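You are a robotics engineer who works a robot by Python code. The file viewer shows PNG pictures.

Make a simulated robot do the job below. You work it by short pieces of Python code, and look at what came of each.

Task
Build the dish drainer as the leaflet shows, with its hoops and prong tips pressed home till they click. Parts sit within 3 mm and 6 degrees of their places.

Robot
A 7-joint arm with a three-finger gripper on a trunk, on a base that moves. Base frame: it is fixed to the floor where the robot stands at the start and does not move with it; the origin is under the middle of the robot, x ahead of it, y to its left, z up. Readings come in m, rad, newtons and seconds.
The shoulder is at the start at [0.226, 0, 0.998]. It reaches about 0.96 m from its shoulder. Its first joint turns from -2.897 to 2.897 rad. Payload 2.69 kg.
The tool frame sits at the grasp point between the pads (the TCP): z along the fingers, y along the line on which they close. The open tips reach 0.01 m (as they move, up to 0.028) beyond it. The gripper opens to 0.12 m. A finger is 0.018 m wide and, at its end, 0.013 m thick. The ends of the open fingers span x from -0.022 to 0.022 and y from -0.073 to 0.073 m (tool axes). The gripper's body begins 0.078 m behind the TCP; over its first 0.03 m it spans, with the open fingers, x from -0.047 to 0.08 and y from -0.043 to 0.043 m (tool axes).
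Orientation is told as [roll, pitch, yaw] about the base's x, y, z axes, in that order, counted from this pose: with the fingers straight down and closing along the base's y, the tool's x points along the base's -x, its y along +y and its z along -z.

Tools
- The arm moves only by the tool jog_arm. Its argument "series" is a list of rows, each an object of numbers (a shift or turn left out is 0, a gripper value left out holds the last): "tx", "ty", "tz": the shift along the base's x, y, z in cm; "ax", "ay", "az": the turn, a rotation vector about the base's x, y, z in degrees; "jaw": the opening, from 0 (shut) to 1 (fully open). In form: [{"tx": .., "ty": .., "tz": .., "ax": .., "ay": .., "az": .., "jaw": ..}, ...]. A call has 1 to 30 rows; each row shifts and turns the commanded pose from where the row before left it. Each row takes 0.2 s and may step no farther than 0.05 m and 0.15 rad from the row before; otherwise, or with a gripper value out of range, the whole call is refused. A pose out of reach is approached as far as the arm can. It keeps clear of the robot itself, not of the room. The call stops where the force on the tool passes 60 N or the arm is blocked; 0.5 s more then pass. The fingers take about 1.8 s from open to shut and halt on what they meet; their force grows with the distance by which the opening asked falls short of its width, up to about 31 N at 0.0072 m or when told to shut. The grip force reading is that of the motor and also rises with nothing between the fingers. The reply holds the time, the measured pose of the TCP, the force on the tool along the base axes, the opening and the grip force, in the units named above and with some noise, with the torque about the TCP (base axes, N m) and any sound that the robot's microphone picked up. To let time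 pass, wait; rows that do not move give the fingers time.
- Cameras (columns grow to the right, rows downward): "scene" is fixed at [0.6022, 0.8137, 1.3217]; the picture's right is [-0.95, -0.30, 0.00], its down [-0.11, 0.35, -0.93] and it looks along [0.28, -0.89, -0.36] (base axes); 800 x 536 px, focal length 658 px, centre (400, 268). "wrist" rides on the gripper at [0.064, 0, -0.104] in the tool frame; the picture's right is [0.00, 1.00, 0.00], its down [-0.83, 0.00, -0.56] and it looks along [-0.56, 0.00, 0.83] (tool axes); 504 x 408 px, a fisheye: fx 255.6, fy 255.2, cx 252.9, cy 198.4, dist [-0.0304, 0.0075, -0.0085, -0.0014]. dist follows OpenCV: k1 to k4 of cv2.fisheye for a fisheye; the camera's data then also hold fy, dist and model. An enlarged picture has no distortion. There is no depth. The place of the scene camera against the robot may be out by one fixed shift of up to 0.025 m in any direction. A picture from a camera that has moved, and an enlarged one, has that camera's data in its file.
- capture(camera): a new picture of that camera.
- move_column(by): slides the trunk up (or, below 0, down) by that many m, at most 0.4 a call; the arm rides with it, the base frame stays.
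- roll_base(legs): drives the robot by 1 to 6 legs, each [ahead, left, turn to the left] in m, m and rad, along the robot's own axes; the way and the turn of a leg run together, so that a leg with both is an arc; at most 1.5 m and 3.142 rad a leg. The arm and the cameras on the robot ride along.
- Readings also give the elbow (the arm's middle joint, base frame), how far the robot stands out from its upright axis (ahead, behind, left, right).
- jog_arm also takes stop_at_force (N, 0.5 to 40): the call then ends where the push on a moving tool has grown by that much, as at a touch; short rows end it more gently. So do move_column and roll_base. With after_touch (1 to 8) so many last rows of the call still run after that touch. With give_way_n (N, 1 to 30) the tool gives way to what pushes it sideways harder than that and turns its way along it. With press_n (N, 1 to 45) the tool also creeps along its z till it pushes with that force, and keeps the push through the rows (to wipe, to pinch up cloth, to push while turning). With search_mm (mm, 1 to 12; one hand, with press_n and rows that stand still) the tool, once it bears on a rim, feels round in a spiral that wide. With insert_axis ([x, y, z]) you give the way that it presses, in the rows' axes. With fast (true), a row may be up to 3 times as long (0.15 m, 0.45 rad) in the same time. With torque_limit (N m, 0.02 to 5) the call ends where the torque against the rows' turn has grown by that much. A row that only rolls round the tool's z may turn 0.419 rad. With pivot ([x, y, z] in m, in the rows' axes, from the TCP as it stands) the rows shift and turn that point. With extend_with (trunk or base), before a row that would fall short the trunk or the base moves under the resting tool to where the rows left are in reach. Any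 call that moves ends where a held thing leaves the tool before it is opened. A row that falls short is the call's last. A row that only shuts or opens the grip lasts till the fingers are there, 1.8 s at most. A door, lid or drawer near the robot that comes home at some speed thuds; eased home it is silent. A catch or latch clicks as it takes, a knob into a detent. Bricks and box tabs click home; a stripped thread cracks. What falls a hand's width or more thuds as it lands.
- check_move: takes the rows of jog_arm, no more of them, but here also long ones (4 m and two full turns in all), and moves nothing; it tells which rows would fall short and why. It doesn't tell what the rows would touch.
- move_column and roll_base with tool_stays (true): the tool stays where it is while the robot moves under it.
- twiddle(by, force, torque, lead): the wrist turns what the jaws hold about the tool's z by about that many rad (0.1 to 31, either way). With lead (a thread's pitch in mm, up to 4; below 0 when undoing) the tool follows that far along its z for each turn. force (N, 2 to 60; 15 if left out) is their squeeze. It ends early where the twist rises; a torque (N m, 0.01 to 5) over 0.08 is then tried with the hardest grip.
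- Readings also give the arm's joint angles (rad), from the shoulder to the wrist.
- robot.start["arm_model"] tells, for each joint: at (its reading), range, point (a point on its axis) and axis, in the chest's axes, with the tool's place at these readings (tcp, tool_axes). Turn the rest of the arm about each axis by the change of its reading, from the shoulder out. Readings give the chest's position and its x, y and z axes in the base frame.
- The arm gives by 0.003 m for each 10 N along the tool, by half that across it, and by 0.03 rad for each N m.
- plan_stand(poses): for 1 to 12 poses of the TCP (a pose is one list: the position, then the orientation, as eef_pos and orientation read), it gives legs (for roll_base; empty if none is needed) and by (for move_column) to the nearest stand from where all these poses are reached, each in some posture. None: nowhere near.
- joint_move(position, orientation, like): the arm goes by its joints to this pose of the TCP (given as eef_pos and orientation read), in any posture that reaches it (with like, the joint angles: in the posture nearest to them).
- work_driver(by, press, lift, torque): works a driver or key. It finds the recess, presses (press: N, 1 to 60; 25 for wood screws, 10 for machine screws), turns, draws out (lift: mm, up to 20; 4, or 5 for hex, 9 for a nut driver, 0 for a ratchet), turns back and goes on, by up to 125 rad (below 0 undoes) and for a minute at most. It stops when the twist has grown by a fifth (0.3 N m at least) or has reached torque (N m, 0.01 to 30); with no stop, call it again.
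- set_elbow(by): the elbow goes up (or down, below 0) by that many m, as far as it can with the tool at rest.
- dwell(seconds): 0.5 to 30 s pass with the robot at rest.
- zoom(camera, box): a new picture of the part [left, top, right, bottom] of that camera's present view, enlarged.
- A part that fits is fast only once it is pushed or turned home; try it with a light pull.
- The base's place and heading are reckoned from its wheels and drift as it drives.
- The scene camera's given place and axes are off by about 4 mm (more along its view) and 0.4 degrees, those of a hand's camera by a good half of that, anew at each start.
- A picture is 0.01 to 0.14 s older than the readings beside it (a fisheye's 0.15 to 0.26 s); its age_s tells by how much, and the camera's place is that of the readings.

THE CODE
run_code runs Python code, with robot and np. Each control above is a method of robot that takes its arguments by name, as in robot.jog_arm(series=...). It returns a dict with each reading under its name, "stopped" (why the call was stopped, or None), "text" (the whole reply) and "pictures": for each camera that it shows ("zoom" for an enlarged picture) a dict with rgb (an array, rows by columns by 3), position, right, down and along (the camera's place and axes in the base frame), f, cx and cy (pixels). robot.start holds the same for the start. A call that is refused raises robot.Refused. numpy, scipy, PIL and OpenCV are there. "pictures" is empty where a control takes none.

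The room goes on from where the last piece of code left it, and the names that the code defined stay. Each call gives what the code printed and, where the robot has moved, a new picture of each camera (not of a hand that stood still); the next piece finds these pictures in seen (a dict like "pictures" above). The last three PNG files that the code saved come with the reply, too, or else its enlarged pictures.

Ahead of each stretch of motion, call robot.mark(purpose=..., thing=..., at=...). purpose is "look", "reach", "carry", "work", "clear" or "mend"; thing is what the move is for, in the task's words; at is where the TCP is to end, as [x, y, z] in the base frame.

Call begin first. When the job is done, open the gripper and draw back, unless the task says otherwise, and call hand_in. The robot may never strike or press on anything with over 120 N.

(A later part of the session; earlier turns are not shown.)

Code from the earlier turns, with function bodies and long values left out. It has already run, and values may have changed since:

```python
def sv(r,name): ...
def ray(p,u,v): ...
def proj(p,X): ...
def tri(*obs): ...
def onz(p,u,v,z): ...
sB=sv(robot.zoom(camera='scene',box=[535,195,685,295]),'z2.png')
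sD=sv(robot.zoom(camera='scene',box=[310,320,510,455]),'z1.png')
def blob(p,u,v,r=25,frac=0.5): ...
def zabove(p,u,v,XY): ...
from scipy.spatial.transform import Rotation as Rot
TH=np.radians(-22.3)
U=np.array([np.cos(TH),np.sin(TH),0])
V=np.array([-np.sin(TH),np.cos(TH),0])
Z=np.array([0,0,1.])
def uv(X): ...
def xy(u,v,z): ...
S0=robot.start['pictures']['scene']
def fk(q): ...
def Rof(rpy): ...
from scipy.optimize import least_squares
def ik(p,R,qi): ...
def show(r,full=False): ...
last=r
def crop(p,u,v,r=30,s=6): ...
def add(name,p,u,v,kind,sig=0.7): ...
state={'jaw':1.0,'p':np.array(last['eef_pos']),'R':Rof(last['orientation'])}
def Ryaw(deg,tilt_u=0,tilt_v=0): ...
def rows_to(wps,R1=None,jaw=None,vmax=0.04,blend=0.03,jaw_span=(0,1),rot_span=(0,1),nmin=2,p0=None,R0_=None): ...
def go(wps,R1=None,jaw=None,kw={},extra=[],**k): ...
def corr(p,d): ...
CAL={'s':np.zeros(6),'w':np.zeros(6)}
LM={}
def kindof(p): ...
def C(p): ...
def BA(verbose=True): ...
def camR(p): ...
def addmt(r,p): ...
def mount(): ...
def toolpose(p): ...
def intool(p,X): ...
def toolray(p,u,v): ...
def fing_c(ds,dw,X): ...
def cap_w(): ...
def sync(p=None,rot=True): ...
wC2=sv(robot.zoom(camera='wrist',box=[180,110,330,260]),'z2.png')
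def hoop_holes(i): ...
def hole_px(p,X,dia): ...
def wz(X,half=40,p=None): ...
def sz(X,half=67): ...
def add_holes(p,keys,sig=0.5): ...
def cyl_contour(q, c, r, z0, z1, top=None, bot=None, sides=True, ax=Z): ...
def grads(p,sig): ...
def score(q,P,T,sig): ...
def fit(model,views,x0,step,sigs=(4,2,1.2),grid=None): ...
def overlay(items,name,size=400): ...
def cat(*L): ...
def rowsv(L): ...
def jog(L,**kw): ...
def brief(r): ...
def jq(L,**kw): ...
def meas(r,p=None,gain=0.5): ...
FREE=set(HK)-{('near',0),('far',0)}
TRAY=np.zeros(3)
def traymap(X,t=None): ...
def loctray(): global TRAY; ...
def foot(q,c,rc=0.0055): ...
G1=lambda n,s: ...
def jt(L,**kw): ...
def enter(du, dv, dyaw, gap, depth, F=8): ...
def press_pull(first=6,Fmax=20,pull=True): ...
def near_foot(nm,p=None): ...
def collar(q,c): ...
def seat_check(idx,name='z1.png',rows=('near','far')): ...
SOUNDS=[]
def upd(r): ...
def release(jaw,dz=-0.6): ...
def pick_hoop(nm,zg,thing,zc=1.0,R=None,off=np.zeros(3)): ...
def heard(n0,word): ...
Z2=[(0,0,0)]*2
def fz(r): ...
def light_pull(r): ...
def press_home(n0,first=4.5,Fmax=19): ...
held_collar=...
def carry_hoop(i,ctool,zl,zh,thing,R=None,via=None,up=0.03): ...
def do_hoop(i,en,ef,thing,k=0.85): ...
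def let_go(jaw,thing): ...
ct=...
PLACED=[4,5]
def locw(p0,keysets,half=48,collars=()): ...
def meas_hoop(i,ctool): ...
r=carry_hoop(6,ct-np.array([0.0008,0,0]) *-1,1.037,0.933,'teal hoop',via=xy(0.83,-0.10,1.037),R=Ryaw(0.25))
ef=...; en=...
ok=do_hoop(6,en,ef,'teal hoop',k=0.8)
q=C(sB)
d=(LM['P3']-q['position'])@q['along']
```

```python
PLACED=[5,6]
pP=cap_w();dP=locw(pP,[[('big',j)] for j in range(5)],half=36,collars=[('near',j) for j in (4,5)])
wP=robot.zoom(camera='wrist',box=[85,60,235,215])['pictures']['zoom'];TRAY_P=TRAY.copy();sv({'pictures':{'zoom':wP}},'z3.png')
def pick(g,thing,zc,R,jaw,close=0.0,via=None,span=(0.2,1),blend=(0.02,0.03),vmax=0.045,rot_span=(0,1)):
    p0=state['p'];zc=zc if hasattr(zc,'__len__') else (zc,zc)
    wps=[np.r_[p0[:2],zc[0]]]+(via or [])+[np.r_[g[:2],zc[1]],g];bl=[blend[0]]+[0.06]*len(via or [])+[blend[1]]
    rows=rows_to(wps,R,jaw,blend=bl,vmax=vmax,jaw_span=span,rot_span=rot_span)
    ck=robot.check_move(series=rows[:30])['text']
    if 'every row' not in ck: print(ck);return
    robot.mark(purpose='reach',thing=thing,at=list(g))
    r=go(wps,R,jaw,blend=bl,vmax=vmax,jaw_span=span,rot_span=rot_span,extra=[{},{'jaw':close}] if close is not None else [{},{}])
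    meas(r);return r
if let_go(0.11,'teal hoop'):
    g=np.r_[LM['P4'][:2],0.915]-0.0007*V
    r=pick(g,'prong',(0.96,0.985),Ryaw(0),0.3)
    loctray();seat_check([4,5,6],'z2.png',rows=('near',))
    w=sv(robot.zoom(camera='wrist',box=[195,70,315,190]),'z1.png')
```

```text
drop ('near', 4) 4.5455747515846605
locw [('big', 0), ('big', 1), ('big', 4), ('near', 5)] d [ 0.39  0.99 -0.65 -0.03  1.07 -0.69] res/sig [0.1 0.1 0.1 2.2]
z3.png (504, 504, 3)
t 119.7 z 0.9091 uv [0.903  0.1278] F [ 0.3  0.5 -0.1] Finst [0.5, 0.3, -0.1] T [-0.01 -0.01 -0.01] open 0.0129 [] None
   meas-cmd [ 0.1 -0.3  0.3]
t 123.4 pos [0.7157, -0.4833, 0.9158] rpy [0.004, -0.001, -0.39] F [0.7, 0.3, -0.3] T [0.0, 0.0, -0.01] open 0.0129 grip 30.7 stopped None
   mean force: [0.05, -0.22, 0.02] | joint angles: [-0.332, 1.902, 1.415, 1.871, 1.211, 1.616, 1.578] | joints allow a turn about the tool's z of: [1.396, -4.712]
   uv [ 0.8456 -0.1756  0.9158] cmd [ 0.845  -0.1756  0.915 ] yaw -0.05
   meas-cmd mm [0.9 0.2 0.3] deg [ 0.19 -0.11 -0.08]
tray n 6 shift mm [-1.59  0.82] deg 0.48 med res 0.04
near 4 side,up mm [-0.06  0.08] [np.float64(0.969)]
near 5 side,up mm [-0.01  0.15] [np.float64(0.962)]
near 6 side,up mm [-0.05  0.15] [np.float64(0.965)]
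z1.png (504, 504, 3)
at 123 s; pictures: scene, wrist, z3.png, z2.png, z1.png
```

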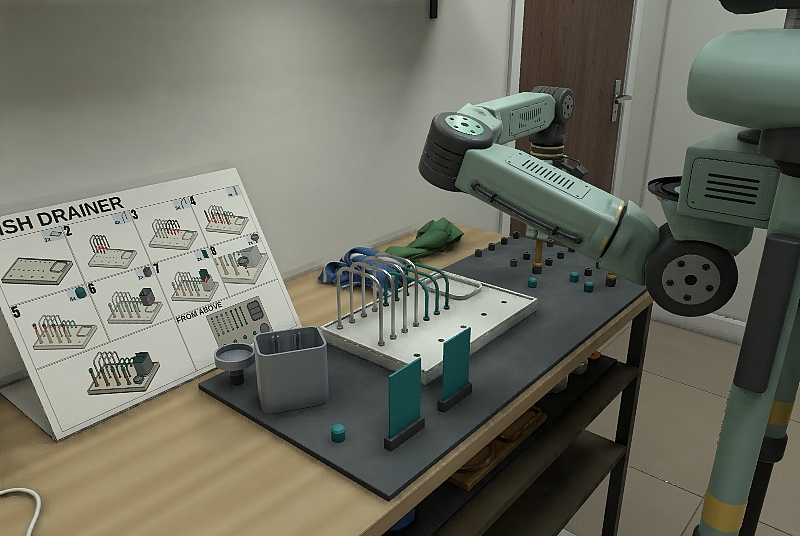

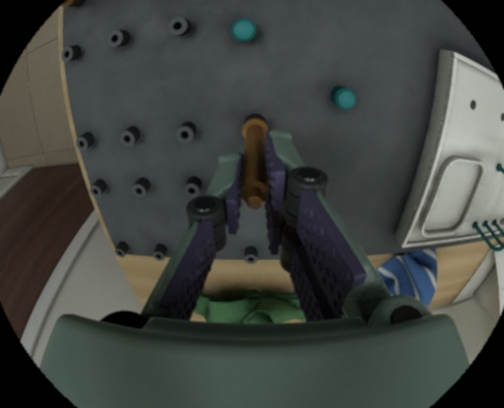

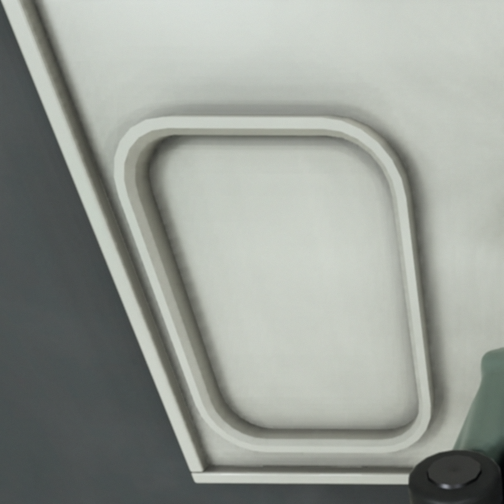

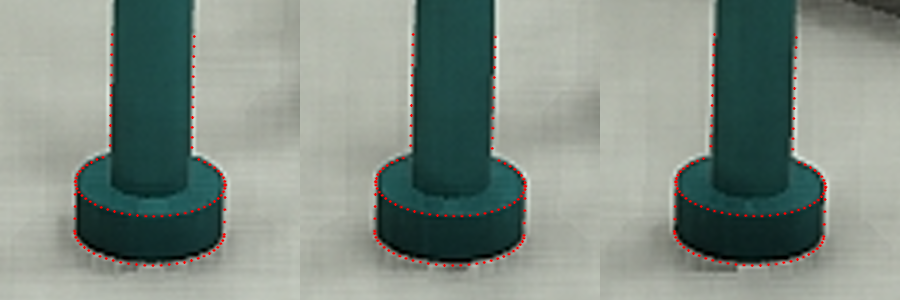

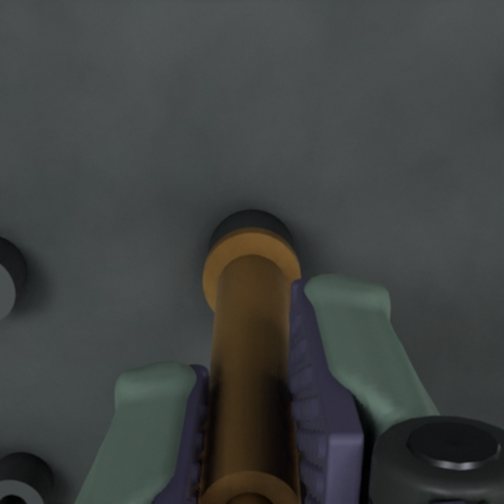

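```python
def carry(tgt,thing,zl,R,via=None,up=0.025,blend=(0.025,0.025),vmax=0.045,at=None,rot_span=(0,1)):
    p0=state['p'];wps=[np.r_[p0[:2],zl]]+(via or [])+[np.r_[tgt[:2],max(tgt[2]+up,0)],tgt];bl=[blend[0]]+[0.06]*len(via or [])+[blend[1]]
    ck=robot.check_move(series=rows_to(wps,R,blend=bl,vmax=vmax,rot_span=rot_span)[:30])['text']
    if 'every row' not in ck: print(ck);return
    robot.mark(purpose='carry',thing=thing,at=list(tgt if at is None else at))
    r=go(wps,R,blend=bl,vmax=vmax,extra=[{},{}],rot_span=rot_span);meas(r,gain=0.3);return r
def isS(q): return np.linalg.norm(q['position']-S0['position'])<0.05
RC=0.0102
def pfoot(q,c):
    # c: centre of the collar's upper edge
    if isS(q):
        return cat(cyl_contour(q,c,0.005,-0.016,-0.009),cyl_contour(q,c,0.0068,0.008,0.02),cyl_contour(q,c,RC,-0.004,0,top=[(-90,90)],bot=[(-85,85)]))
    return cat(cyl_contour(q,c,RC,-0.004,0,top=[(-110,85)],bot=[(-60,60)],sides=False),cyl_contour(q,c,0.0068,0.006,0.025))
def meas_prong(j,ctool,fn=None):
    fn=fn or pfoot
    loctray();p=cap_w()
    dW=locw(p,[[('big',k)] for k in range(5) if k!=j],half=36,collars=[('near',k) for k in range(7) if 20<proj(C(p),LM['near',k])[0][0]<185 or 335<proj(C(p),LM['near',k])[0][0]<470][:3])
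    t,R=toolpose(p);x0=t+R@np.array(ctool)
    qw=corr(wz(x0,42,p),CAL['w']+dW);qs=C(sz(x0[None]))
    xn,sc=fit(fn,[qw,qs],x0,[.001]*3,sigs=(3,2,1.2),grid=G1(3,0.0008))
    overlay([(qw,fn(qw,xn)[0]),(qs,np.vstack([fn(qs,xn)[0],LM['big',j],xn*[1,1,0]+[0,0,LM['big',j][2]]]))],'z1.png',500)
    e=uv(xn-LM['big',j])*1000;print('score',sc,'err',e.round(2),'in tool',intool(p,xn));return e
ct=np.array([0,0.0005,0.084])
tgt=np.r_[LM['big',0][:2],0.942]-0.0005*V
r=carry(tgt,'prong',0.965,Ryaw(0),via=[xy(0.795,0.0,0.968)],at=tgt-0.02*Z)
if r: e=meas_prong(0,ct)
```

```text
t 126.8 pos [0.8444, -0.0354, 0.9404] rpy [0.001, 0.004, -0.392] F [-0.8, 0.7, 0.9] T [0.01, 0.0, -0.02] open 0.0129 grip 31.0 stopped None
   mean force: [0.11, -0.2, 0.04] | joint angles: [-1.641, 1.789, 1.178, 2.143, 1.168, 1.772, 2.566] | joints allow a turn about the tool's z of: [0.524, -1.047]
   uv [0.7947 0.2877 0.9404] cmd [0.7945 0.2896 0.942 ] yaw -0.16
   meas-cmd mm [-0.1 -1.6 -1.2] deg [ 0.09  0.2  -0.2 ]
tray n 5 shift mm [-1.57  0.79] deg 0.476 med res 0.01
drop ('near', 5) 8.382474536542517
locw [('big', 1), ('big', 2), ('big', 3), ('big', 4), ('near', 3), ('near', 4)] d [-0.28 -0.04  0.88  0.32  0.23 -0.8 ] res/sig [0.1 0.5 0.2 0.4 1.9 0.4]
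score [np.float64(0.584), np.float64(0.915)] err [-0.76 -1.19 24.49] in tool [0.0001 0.0004 0.0832]
at 127 s; pictures: scene, wrist, z1.png
```

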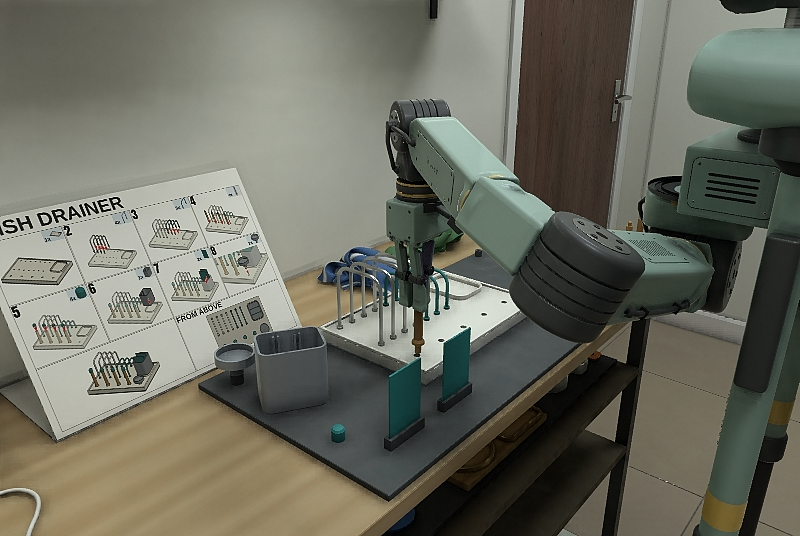

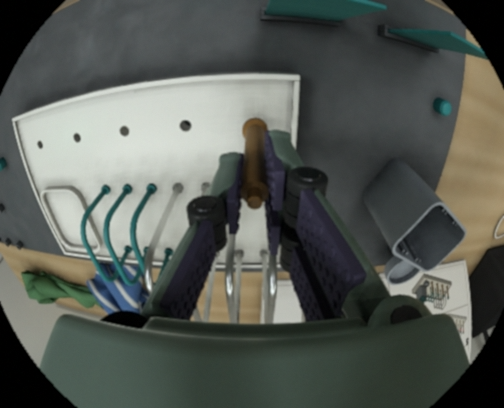

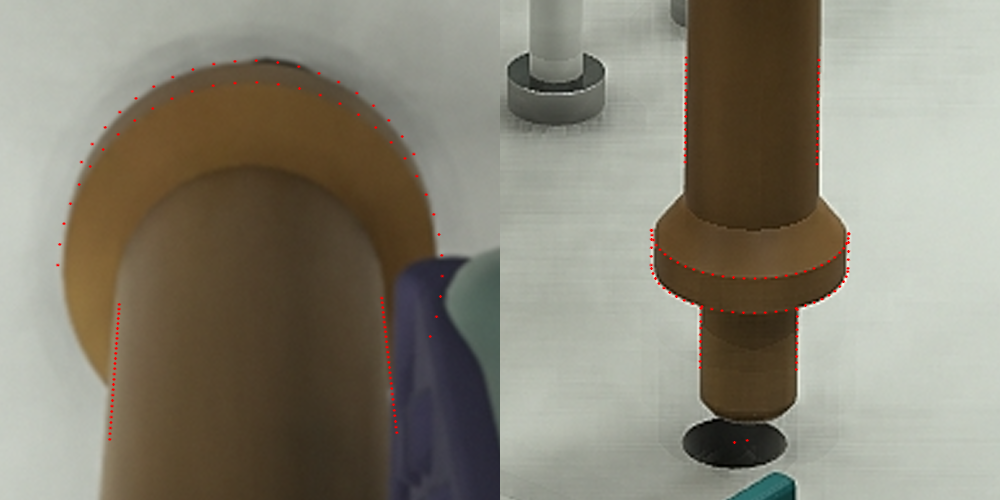

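```python
RC=0.010
def pfoot(q,c):
    if isS(q):
        return cat(cyl_contour(q,c,0.005,-0.016,-0.009),cyl_contour(q,c,0.007,0.008,0.02),cyl_contour(q,c,RC,-0.004,0,top=[(-90,90)],bot=[(-85,85)]))
    return cat(cyl_contour(q,c,RC,-0.004,0,top=[(-110,80)],bot=[(-60,60)],sides=False),cyl_contour(q,c,0.007,0.006,0.02))
def prong_seat(js,name='z2.png'):
    it=[]
    fn=lambda q,c:cat(cyl_contour(q,c,0.007,0.008,0.02),cyl_contour(q,c,RC,-0.004,0,top=[(-90,90)],bot=[(-85,85)]))
    for j in js:
        x0=LM['big',j]+0.004*Z;q=C(sz(x0[None]));e1=np.cross(Z,x0-q['position']);e1/=np.linalg.norm(e1)
        y,sc=fit(lambda q,y:fn(q,x0+y[0]*e1+y[1]*Z),[q],[0,0],[.001]*2,sigs=(2,1.2),grid=[(a*.0004,b*.0004) for a in range(-2,3) for b in range(-2,9)])
        print('prong',j,'side,up mm',np.round(y*1000,2),sc);it.append((q,fn(q,x0+y[0]*e1+y[1]*Z)[0]))
    overlay(it,name,300)
e=meas_prong(0,ct)
n0=len(SOUNDS)
robot.mark(purpose='work',thing='prong',at=list(state['p']-Z*(e[2]-4)/1000))
r=enter(-e[0]*.8,-e[1]*.8,0,e[2]-18,13)
if not r['stopped']: r=jt([(0,0,-1.5)]*3+Z2)
FREE.discard(('big',0));prong_seat([0])
```

```text
tray n 5 shift mm [-1.57  0.79] deg 0.476 med res 0.01
drop ('near', 5) 8.317499441922521
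locw [('big', 1), ('big', 2), ('big', 3), ('big', 4), ('near', 3), ('near', 4)] d [-0.28 -0.04  0.88  0.33  0.22 -0.81] res/sig [0.1 0.5 0.2 0.4 1.9 0.4]
score [np.float64(0.667), np.float64(0.914)] err [-0.9  -1.25 24.38] in tool [0.0003 0.0004 0.0833]
t 128.9 z 0.922 uv [0.7969 0.2905] F [-0.4  0.  -1. ] Finst [-0.4, 0.2, -1.0] T [-0.03 -0.01  0.03] open 0.0129 [] None
t 130.0 z 0.9213 uv [0.796  0.2904] F [-0.3  0.2  7.2] Finst [-1.1, 0.6, 7.4] T [0.03 0.   0.  ] open 0.0129 [] None
prong 0 side,up mm [0.43 0.  ] [np.float64(0.931)]
at 130 s; pictures: scene, wrist, z1.png, z2.png
```

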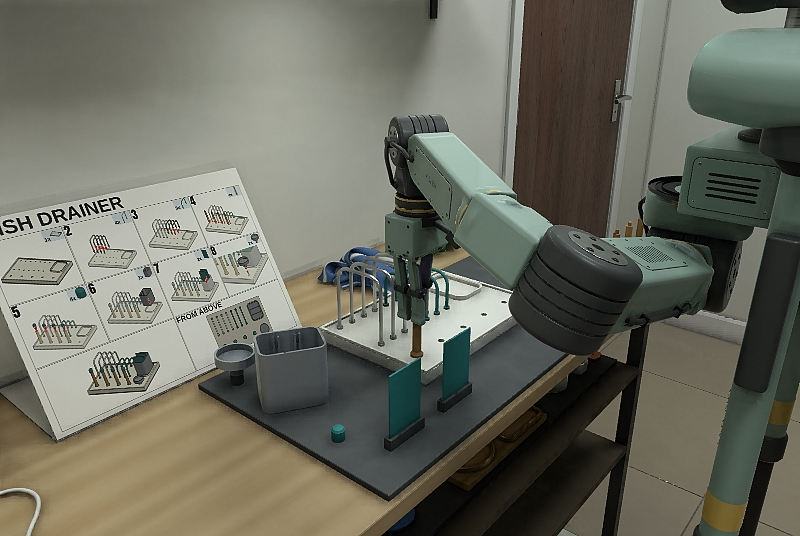

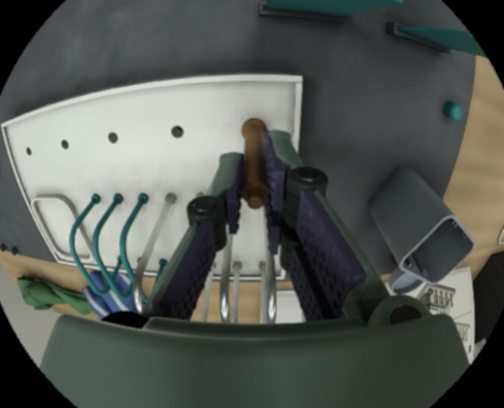

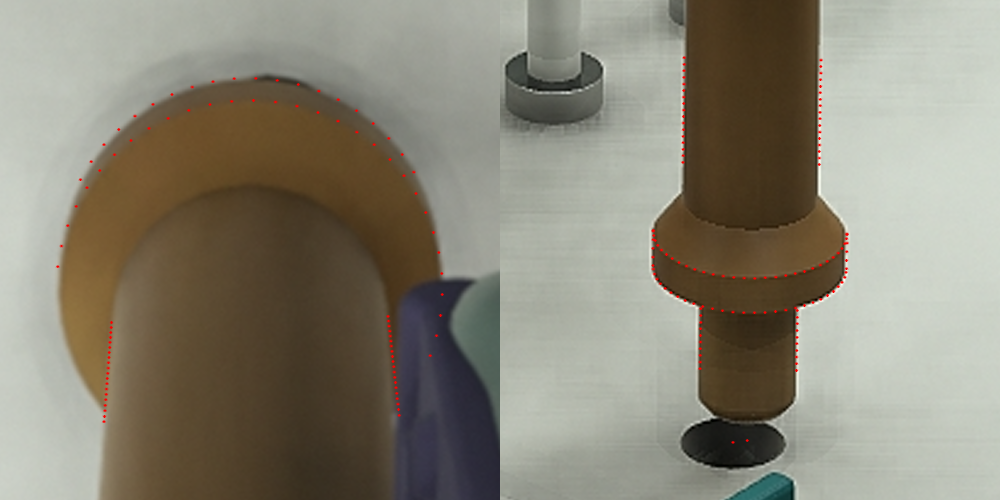

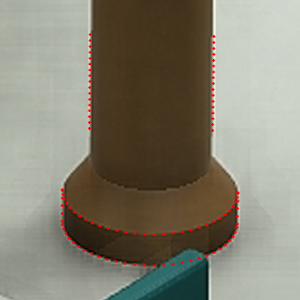

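```python
print('elbow',uv(np.array(last['elbow'])))
def fetch_prong(nm,j):
    g=np.r_[LM[nm][:2],0.915]-0.0005*V
    r=pick(g,'prong',(0.985,0.98),Ryaw(0),0.3,span=(0,1))
    if r is None or not 0.011<r['opening']<0.0145: print('bad grip');return
    w=sv(robot.zoom(camera='wrist',box=[195,70,315,190]),'z3.png')
    loctray();prong_seat(range(j))
    tgt=np.r_[LM['big',j][:2],0.942]-0.0003*V+0.0003*U
    r=carry(tgt,'prong',0.962,Ryaw(0),via=[xy(0.77,-0.02,0.968)],at=tgt-0.02*Z)
    if r: return meas_prong(j,ct)
if let_go(0.25,'prong'): e=fetch_prong('P3',1)
```

```text
elbow [0.4831 0.4543 1.0829]
t 130.9 z 0.9187 uv [0.7952 0.2899] F [-0.6  0.4 -0.6] Finst [-0.4, 0.6, -0.6] T [-0.02  0.   -0.02] open 0.0304 [] None
   meas-cmd [-0.3 -0.2  0.2]
t 135.6 pos [0.5685, -0.4611, 0.9142] rpy [-0.001, 0.002, -0.391] F [-0.4, 0.8, -0.5] T [-0.02, -0.02, 0.0] open 0.0127 grip 30.5 stopped None
   mean force: [0.11, 0.07, -0.1] | joint angles: [-0.18, 1.902, 1.319, 2.124, 1.157, 1.597, 1.159] | joints allow a turn about the tool's z of: [1.92, -4.189]
   uv [ 0.7009 -0.2109  0.9142] cmd [ 0.7012 -0.2113  0.915 ] yaw -0.1
   meas-cmd mm [0.2 0.3 0. ] deg [-0.07  0.1  -0.15]
z3.png (504, 504, 3)
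tray n 5 shift mm [-1.56  0.8 ] deg 0.482 med res 0.03
prong 0 side,up mm [0.37 0.07] [np.float64(0.935)]
t 138.9 pos [0.8227, -0.0891, 0.9409] rpy [-0.001, 0.002, -0.391] F [-0.4, -0.4, 0.1] T [0.0, -0.01, 0.01] open 0.0127 grip 31.0 stopped None
   mean force: [-0.19, -0.01, -0.12] | joint angles: [-1.541, 1.796, 1.15, 2.222, 1.129, 1.752, 2.382] | joints allow a turn about the tool's z of: [0.698, -0.873]
   uv [0.795  0.2297 0.9409] cmd [0.7951 0.2278 0.942 ] yaw -0.1
   meas-cmd mm [-0.6  1.8 -1. ] deg [-0.06  0.07 -0.14]
tray n 3 shift mm [-1.59  0.81] deg 0.495 med res 0.01
drop ('near', 6) 8.409328097625394
locw [('big', 2), ('big', 3), ('big', 4), ('near', 5)] d [-0.47  0.16  0.12  0.09 -0.22  0.32] res/sig [0.4 0.5 0.2 1.4]
score [np.float64(0.717), np.float64(0.925)] err [-1.32  1.48 24.21] in tool [0.0006 0.0001 0.0833]
at 139 s; pictures: scene, wrist, z3.png, z2.png, z1.png
```

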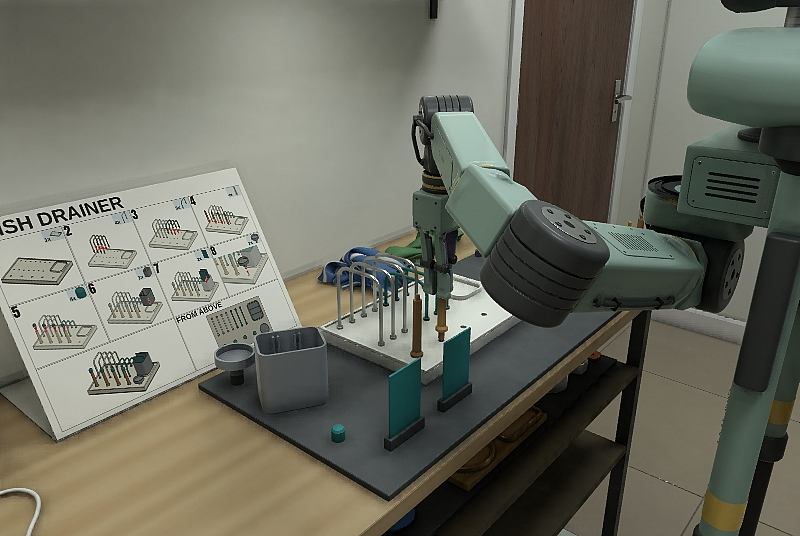

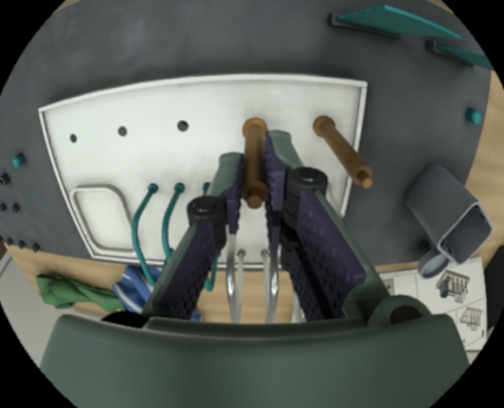

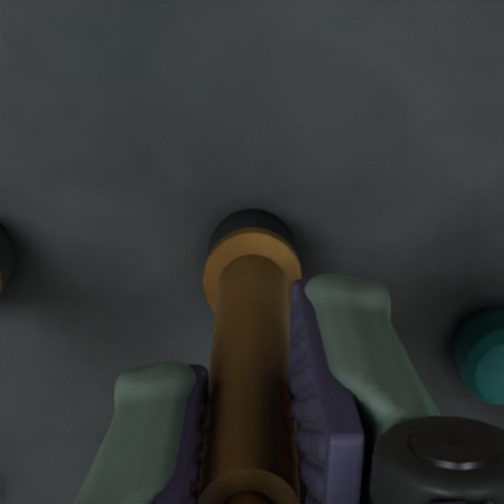

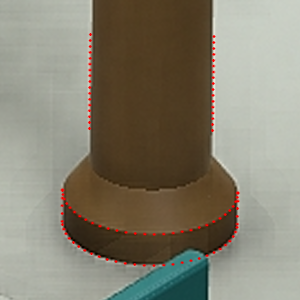

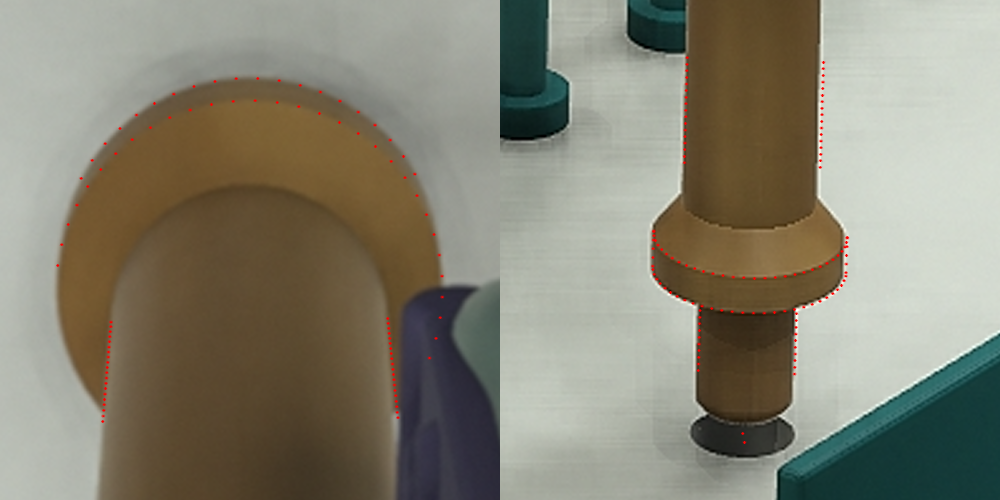

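```python
TRK=np.array([-0.6,1.8,-1.0])
def meas(r,p=None,gain=0.5):
    global TRK
    p=cap_w() if p is None else p
    t,R=toolpose(p);t=(t+np.array(r['eef_pos']))/2
    R=Rot.from_matrix([R,Rof(r['orientation'])]).mean().as_matrix()
    e=Rot.from_matrix(R@state['R'].T).as_rotvec();d=t-state['p'];TRK=uv(d)*1000
    print('   meas-cmd mm',np.round(TRK,1),'deg',np.round(np.degrees(uv(e)),2))
    gain=min(gain,0.25)
    state['p']=state['p']+gain*d;state['R']=Rot.from_rotvec(e*gain).as_matrix()@state['R'];return p
def put_prong(j,e,thing='prong'):
    robot.mark(purpose='work',thing=thing,at=list(state['p']-Z*(e[2]-4)/1000))
    c=-(e-0.5*TRK)
    r=enter(c[0],c[1],0,e[2]-18,13)
    if r['stopped']: return False
    r=jt([(0,0,-1.3)]*3+Z2)
    FREE.discard(('big',j));prong_seat([j]);return fz(r)>2
if put_prong(1,e) and let_go(0.25,'prong'): e=fetch_prong('P2',2)
```

```text
t 140.9 z 0.9221 uv [0.7961 0.2278] F [-0.8 -0.5  0.4] Finst [-0.9, -0.2, 0.4] T [ 0.04 -0.04  0.  ] open 0.0127 [] None
t 142.0 z 0.9202 uv [0.7953 0.2272] F [-0.   0.3  5.5] Finst [0.8, 0.6, 5.0] T [-0.03 -0.03 -0.02] open 0.0127 [] None
prong 1 side,up mm [-0.06  0.17] [np.float64(0.896)]
t 142.9 z 0.9196 uv [0.7948 0.2274] F [-0.9 -0.4  0.2] Finst [-1.0, 0.0, 0.2] T [ 0.02 -0.01  0.03] open 0.0303 [] None
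   meas-cmd [-0.5  0.   0.1]
t 147.6 pos [0.5464, -0.5198, 0.9148] rpy [-0.001, 0.0, -0.391] F [-1.0, -0.7, -0.5] T [-0.01, 0.0, 0.05] open 0.0133 grip 31.2 stopped None
   mean force: [-0.01, -0.17, -0.28] | joint angles: [0.003, 1.916, 1.398, 1.95, 1.189, 1.595, 1.164] | joints allow a turn about the tool's z of: [1.92, -4.189]
   uv [ 0.7028 -0.2736  0.9148] cmd [ 0.701  -0.2725  0.915 ] yaw -0.1
   meas-cmd mm [ 2.3 -1.4 -0.9] deg [ 0.01 -0.03 -0.13]
z3.png (504, 504, 3)
tray n 3 shift mm [-1.57  0.79] deg 0.489 med res 0.01
prong 0 side,up mm [0.33 0.07] [np.float64(0.937)]
prong 1 side,up mm [-0.2   0.07] [np.float64(0.89)]
t 150.9 pos [0.8006, -0.1474, 0.9428] rpy [-0.001, 0.0, -0.391] F [1.1, 1.0, -0.6] T [-0.01, 0.0, 0.01] open 0.0133 grip 31.2 stopped None
   mean force: [0.29, 0.0, -0.48] | joint angles: [-1.391, 1.815, 1.131, 2.267, 1.096, 1.733, 2.18] | joints allow a turn about the tool's z of: [0.873, -0.698]
   uv [0.7967 0.1674 0.9428] cmd [0.7955 0.1658 0.942 ] yaw -0.1
   meas-cmd mm [ 1.   1.1 -0.2] deg [ 0.01 -0.01 -0.12]
tray n 1 shift mm [-1.58  0.78] deg 0.489 med res 0.0
drop ('big', 3) 8.613599656571674
locw [('big', 4), ('near', 0)] d [-0.42  1.65 -2.38 -0.23 -0.38  0.2 ] res/sig [0.  5.3]
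score [np.float64(0.672), np.float64(0.903)] err [-0.75  0.8  25.43] in tool [0.0019 0.0003 0.0818]
at 151 s; pictures: scene, wrist, z3.png, z2.png, z1.png
```

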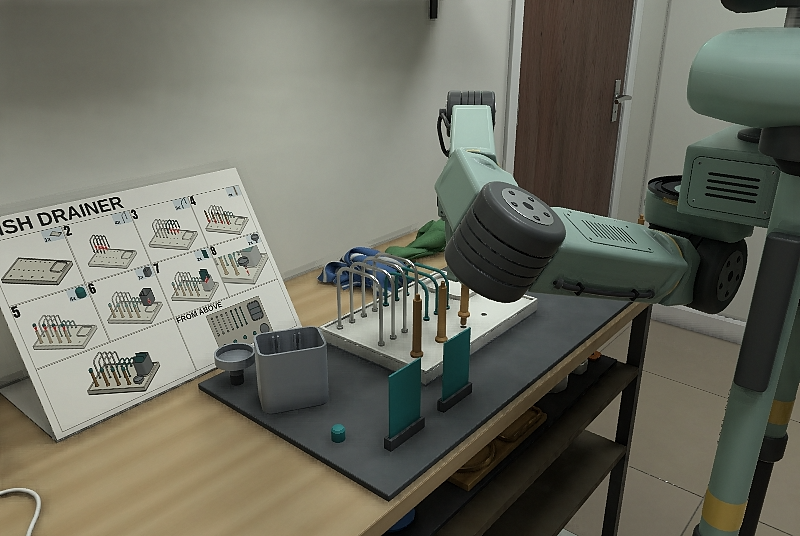

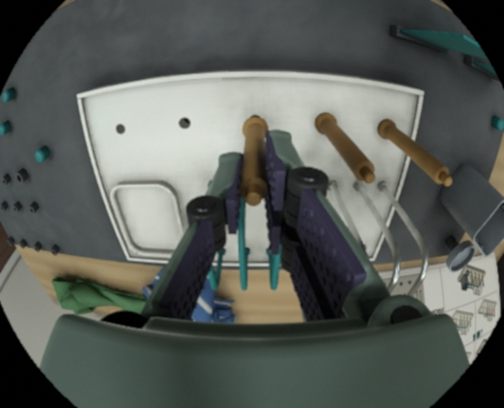

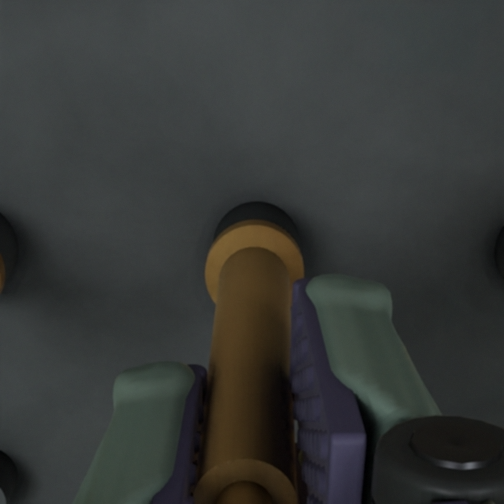

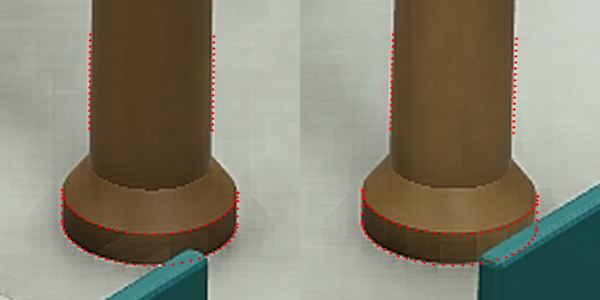

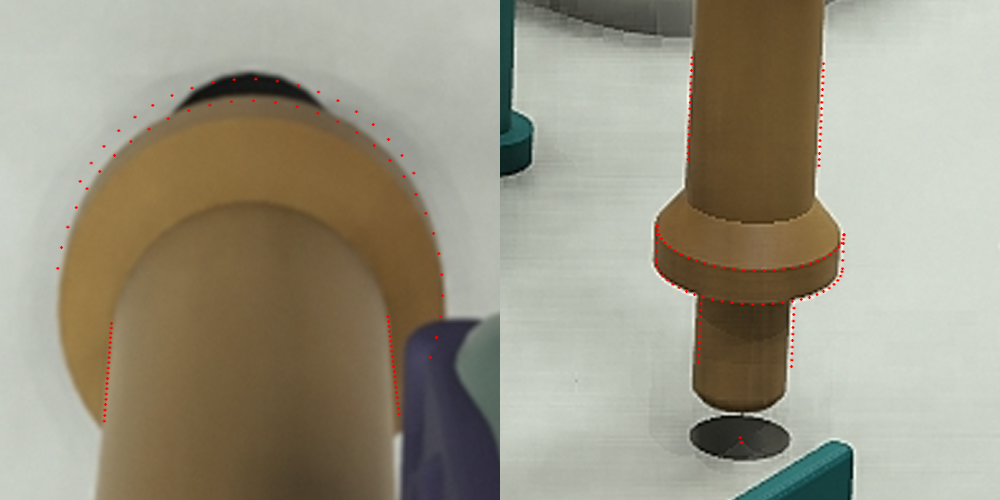

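```python
def pfoot(q,c):
    if isS(q):
        return cat(cyl_contour(q,c,0.0049,-0.016,-0.009),cyl_contour(q,c,0.0068,0.008,0.02),cyl_contour(q,c,0.0099,-0.004,0,top=[(-90,90)],bot=[(-85,85)]))
    return cat(cyl_contour(q,c,RC,-0.004,0,top=[(-110,80)],bot=[(-70,70)],sides=False),cyl_contour(q,c,0.007,0.004,0.004,top=[(-80,80)],sides=False),cyl_contour(q,c,0.007,0.006,0.012))
def meas_prong(j,ctool,fn=None):
    fn=fn or pfoot
    loctray();p=cap_w()
    dW=locw(p,[[('big',k)] for k in range(5) if k!=j],half=36)
    t,R=toolpose(p);x0=t+R@np.array(ctool)
    qw=corr(wz(x0,42,p),CAL['w']+dW);qs=C(sz(x0[None]))
    xn,sc=fit(fn,[qw,qs],x0,[.001]*3,sigs=(2,1.2),grid=G1(4,0.0006))
    hc=lambda q:cyl_contour(q,LM['big',j],0.0055,0,0,top=[(-180,180)],sides=False)[0]
    overlay([(qw,np.vstack([fn(qw,xn)[0],hc(qw)])),(qs,np.vstack([fn(qs,xn)[0],hc(qs)]))],'z1.png',500)
    e=uv(xn-LM['big',j])*1000;print('score',sc,'err',e.round(2),'in tool',intool(p,xn));return e
e=meas_prong(2,ct)
```

```text
tray n 1 shift mm [-1.58  0.79] deg 0.489 med res 0.0
locw [('big', 3), ('big', 4)] d [-1.41  1.05 -0.55 -0.2  -0.59 -0.16] res/sig [0.1 0.2]
score [np.float64(0.623), np.float64(0.926)] err [ 0.22 -0.23 24.79] in tool [ 0.001  -0.0007  0.0824]
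at 151 s; pictures: z1.png
```

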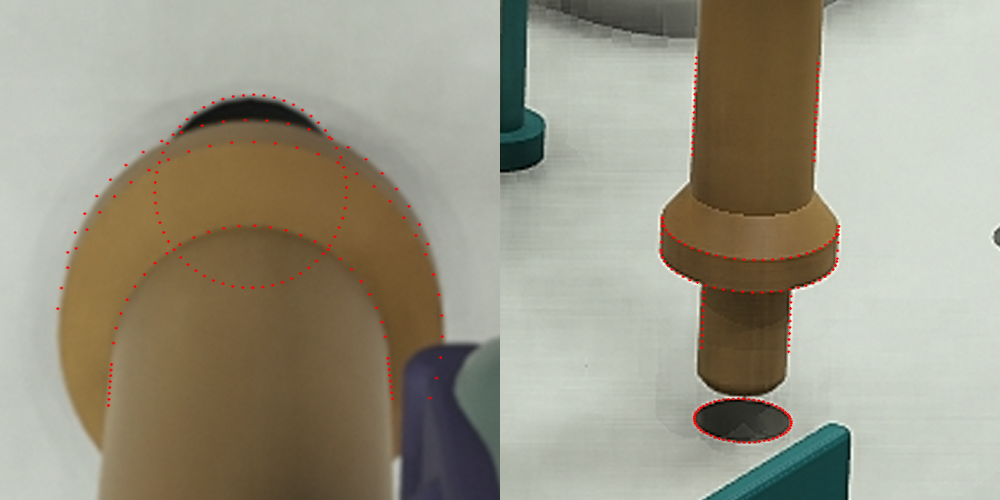

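```python
TRK=TRK*0.6
if put_prong(2,e) and let_go(0.25,'prong'): e=fetch_prong('P1',3)
```

```text
t 153.0 z 0.923 uv [0.7968 0.166 ] F [-0.1 -0.  -0.5] Finst [-0.1, 0.0, -0.5] T [-0.01 -0.02 -0.02] open 0.0133 [] None
t 154.2 z 0.921 uv [0.7975 0.1676] F [-0.3  0.2  5.6] Finst [0.4, 0.3, 5.8] T [-0.02  0.06 -0.01] open 0.0133 [] None
prong 2 side,up mm [-0.43 -0.1 ] [np.float64(0.9)]
t 155.1 z 0.919 uv [0.7957 0.1679] F [-0.1  0.3  0. ] Finst [0.0, 0.3, 0.0] T [-0.01  0.03  0.02] open 0.0296 [] None
   meas-cmd [-0.4  0.8  0.5]
t 160.0 pos [0.5199, -0.5776, 0.9158] rpy [0.002, 0.003, -0.391] F [0.3, 0.8, 0.2] T [0.09, -0.04, 0.03] open 0.0114 grip 30.5 stopped None
   mean force: [-0.02, 0.31, -0.14] | joint angles: [0.188, 1.901, 1.452, 1.752, 1.223, 1.625, 1.182] | joints allow a turn about the tool's z of: [1.745, -4.189]
   uv [ 0.7002 -0.3371  0.9158] cmd [ 0.701  -0.3347  0.915 ] yaw -0.1
   meas-cmd mm [-0.8 -2.   1.3] deg [ 0.16  0.05 -0.08]
z3.png (504, 504, 3)
tray n 2 shift mm [-1.57  0.78] deg 0.49 med res 0.01
prong 0 side,up mm [0.4  0.06] [np.float64(0.939)]
prong 1 side,up mm [-0.09  0.06] [np.float64(0.894)]
prong 2 side,up mm [-0.34 -0.12] [np.float64(0.894)]
t 163.4 pos [0.7768, -0.2055, 0.9425] rpy [0.0, 0.001, -0.393] F [0.1, -0.3, 0.1] T [0.0, -0.03, 0.01] open 0.0114 grip 30.7 stopped None
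   mean force: [0.11, 0.1, -0.22] | joint angles: [-1.216, 1.826, 1.124, 2.285, 1.08, 1.723, 1.986] | joints allow a turn about the tool's z of: [1.047, -0.873]
   uv [0.7967 0.1046 0.9425] cmd [0.7958 0.1038 0.942 ] yaw -0.22
   meas-cmd mm [1.3 0.4 0.7] deg [-0.   0.  -0.2]
tray n 1 shift mm [-1.57  0.77] deg 0.491 med res 0.0
locw [('big', 4)] d [ 0.13 -0.84 -0.09  0.33  0.08  0.12] res/sig [0.]
score [np.float64(0.593), np.float64(0.92)] err [ 1.85  1.27 23.68] in tool [0.0002 0.0015 0.0857]
at 163 s; pictures: scene, wrist, z3.png, z2.png, z1.png
```

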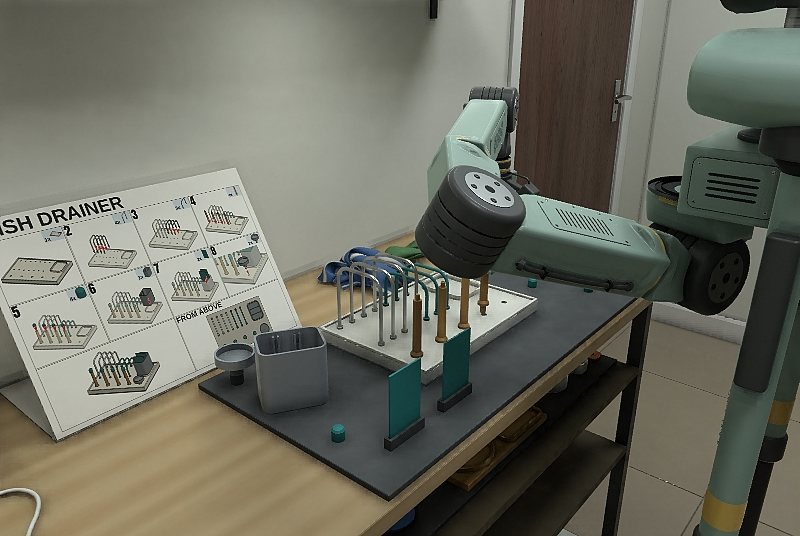

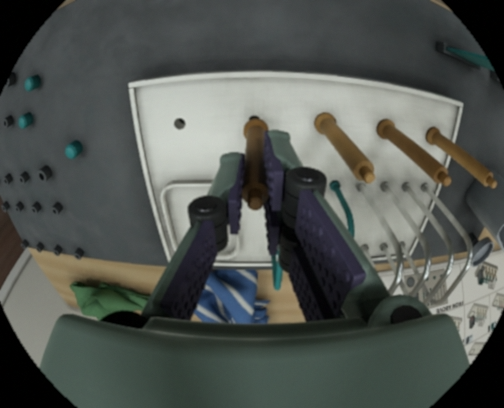

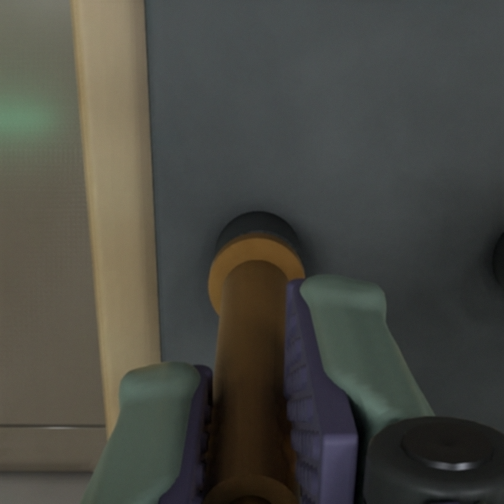

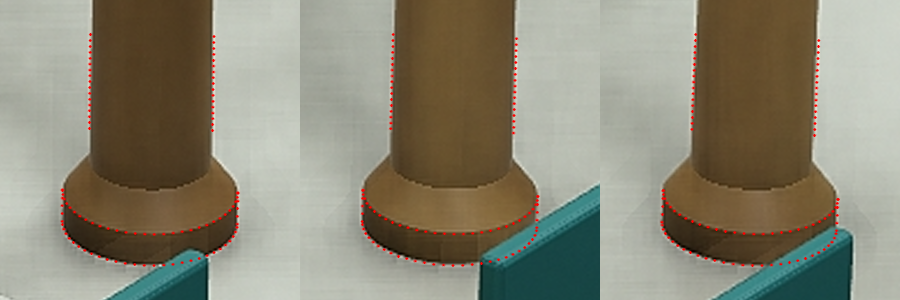

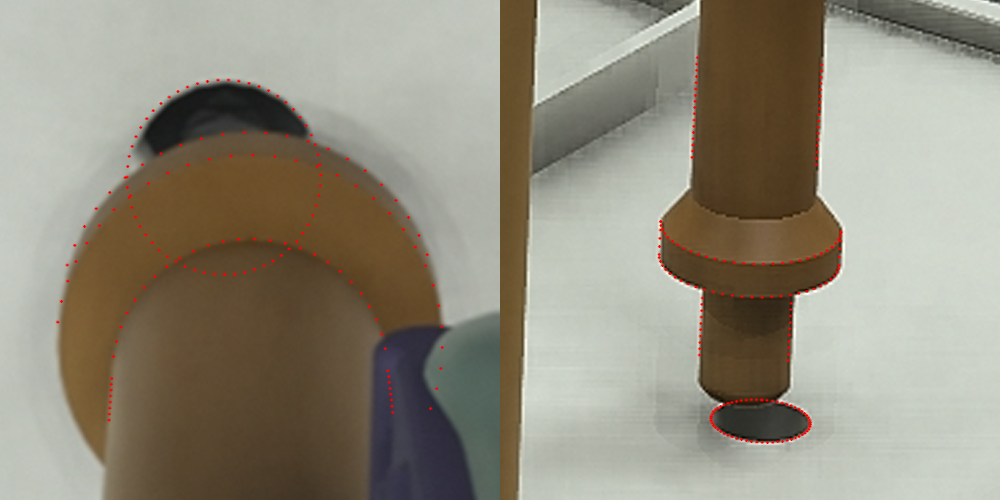

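```python
ok=put_prong(3,e-np.array([0.2,0.2,0]))
q=C(robot.zoom(camera='scene',box=[350,210,485,330])['pictures']['zoom'])
for px,u_ in [((365,303),0.8865),((303,283),0.9125)]:
    X=zabove(q,*px,xy(u_,0.2005,0));print(uv(X),'tool z',(0.9325-X[2]+0.015*np.sin(np.radians(5)))/np.cos(np.radians(5)))
for px,x in [((272,87),0.022),((226,158),0.009)]:
    o,d=toolray(wC2,*px);print(o+d*(x-o[0])/d[0])
q=C(sD);cD=onz(q,115,427,0.8285);print('capD',uv(cD))
sv(robot.zoom(camera='scene',box=[310,413,370,453]),'z3.png')
q=C(sB)
for nm,px in [('top',(287.5,471)),('chamfer low',(287,481)),('bottom',(285.5,510))]: print(nm,uv(zabove(q,*px,LM['capA'])))
```

```text
t 165.3 z 0.9232 uv [0.7941 0.1025] F [-0.2  0.8  0.2] Finst [0.1, 0.8, 0.2] T [0.06 0.02 0.03] open 0.0114 [] None
t 166.4 z 0.9241 uv [0.7945 0.103 ] F [0.1 1.2 7.8] Finst [1.7, 1.3, 6.7] T [ 0.03 -0.05  0.02] open 0.0114 [] None
prong 3 side,up mm [0.06 0.4 ] [np.float64(0.971)]
[0.8839 0.1984 0.9078] tool z 0.02612864132414603
[0.9123 0.2003 0.909 ] tool z 0.02493674021483214
[0.022  0.0034 0.0193]
[ 0.009  -0.004   0.0213]
capD [0.7606 0.4933 0.8285]
z3.png (536, 800, 3)
top [ 0.7229 -0.1549  0.8283]
chamfer low [ 0.7227 -0.155   0.8244]
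bottom [ 0.7221 -0.1553  0.813 ]
at 166 s; pictures: scene, wrist, z2.png, z3.png
```

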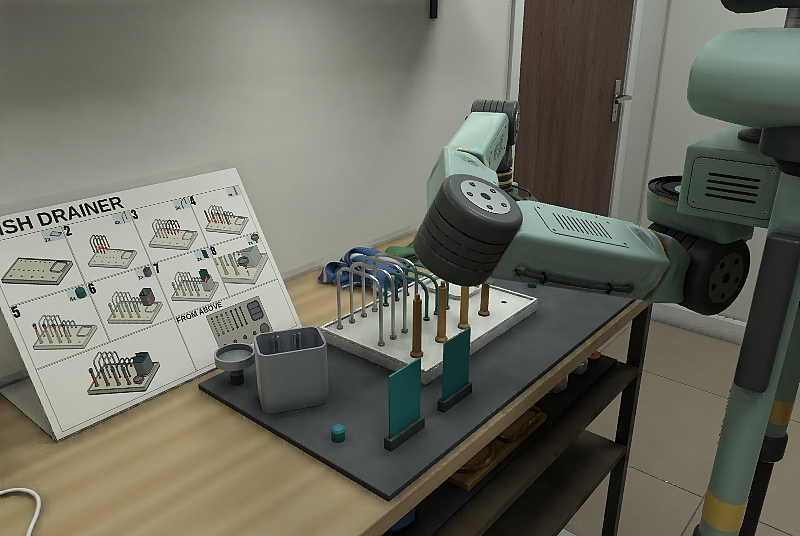

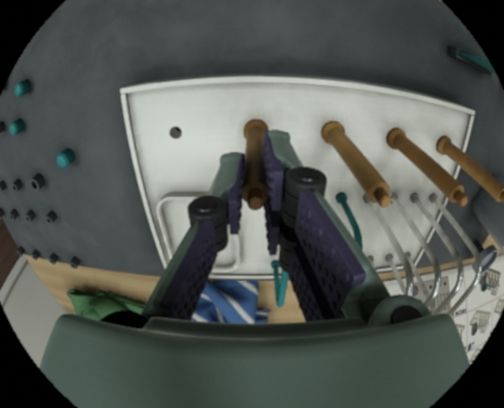

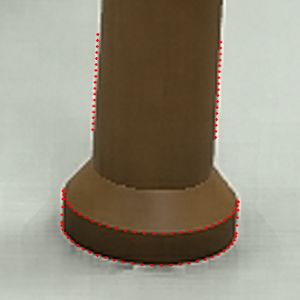

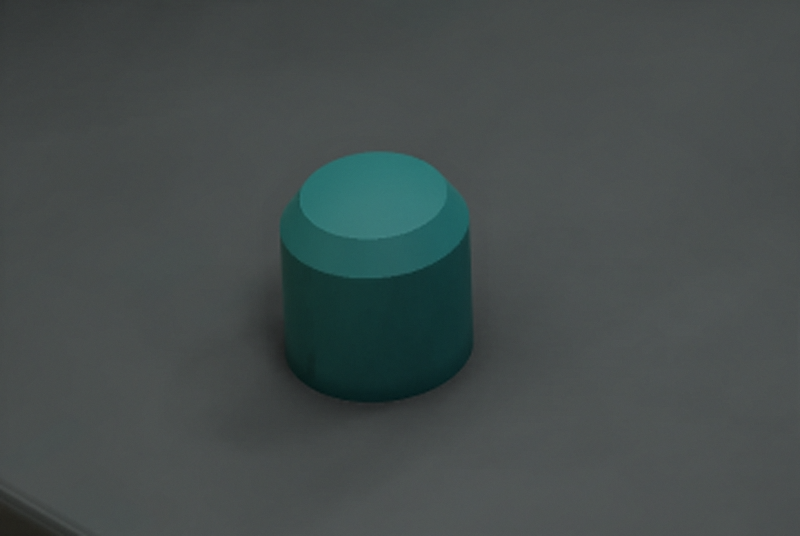

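```python
def capm(q,c):
    # c: centre of the tip's top face
    if isS(q): return cat(cyl_contour(q,c,0.007,0,0,top=[(-180,180)],sides=False),cyl_contour(q,c,0.009,-0.016,-0.003,top=[(-90,90)],bot=[(-85,85)]))
    return cat(cyl_contour(q,c,0.007,0,0,top=[(-180,180)],sides=False),cyl_contour(q,c,0.009,-0.016,-0.003,top=[(-80,80)],bot=[(-70,70)],sides=False))
p=cap_w();dW=locw(p,[[('big',4)]],half=36);it=[]
for nm in('capC','capB','capA'):
    x0=LM[nm];qw=corr(wz(x0,30,p),CAL['w']+dW);qs=C(sz(x0[None],40))
    x,sc=fit(capm,[qw,qs],x0,[.001]*3,sigs=(2,1.2),grid=G1(2,0.0007));print(nm,uv(x0),uv(x),sc);it+=[(qw,capm(qw,x)[0]),(qs,capm(qs,x)[0])]
overlay(it,'z3.png',300)
if let_go(0.25,'prong'):
    g=np.r_[LM['capC'][:2],0.8428]-0.0004*V
    r=pick(g,'prong tip',(0.985,0.90),Ryaw(0),0.3,span=(0,1),via=[xy(0.805,-0.03,0.975)])
    print('elbow',uv(np.array(r['elbow'])))
    w=sv(robot.zoom(camera='wrist',box=[205,110,305,210]),'z1.png')
    prong_seat(range(4))
```

```text
locw [('big', 4)] d [-0.65 -0.08 -0.16  0.09 -0.32 -0.06] res/sig [0.]
capC [ 0.8168 -0.1039  0.8282] [ 0.8161 -0.1026  0.8312] [np.float64(0.704), np.float64(0.238)]
capB [ 0.7658 -0.1834  0.8284] [ 0.7654 -0.1795  0.833 ] [np.float64(0.722), np.float64(0.07)]
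capA [ 0.7226 -0.1551  0.8283] [ 0.722  -0.1539  0.8307] [np.float64(0.763), np.float64(0.153)]
t 167.3 z 0.9199 uv [0.7947 0.1022] F [-0.9 -0.4 -0.3] Finst [-1.0, 0.0, -0.3] T [0.01 0.   0.  ] open 0.0306 [] None
   meas-cmd [-0.5 -0.4 -0.8]
t 170.6 pos [0.7154, -0.4072, 0.8437] rpy [0.001, -0.001, -0.389] F [0.0, 0.9, 1.0] T [0.06, -0.01, 0.0] open 0.0 grip 21.3 stopped None
   mean force: [0.22, -0.09, -0.09] | joint angles: [-0.545, 1.833, 1.489, 2.154, 1.309, 1.496, 1.539] | joints allow a turn about the tool's z of: [1.396, -4.538]
   uv [ 0.8164 -0.1053  0.8437] cmd [ 0.8168 -0.1043  0.8428] yaw 0.01
   meas-cmd mm [-0.  -0.7  0.8] deg [ 0.1  -0.1  -0.02]
elbow [0.7927 0.2574 1.0973]
z1.png (504, 504, 3)
prong 0 side,up mm [0.37 0.06] [np.float64(0.937)]
prong 1 side,up mm [-0.07  0.1 ] [np.float64(0.885)]
prong 2 side,up mm [-0.28 -0.01] [np.float64(0.868)]
prong 3 side,up mm [0.09 0.33] [np.float64(0.969)]
at 171 s; pictures: scene, wrist, z3.png, z1.png, z2.png
```

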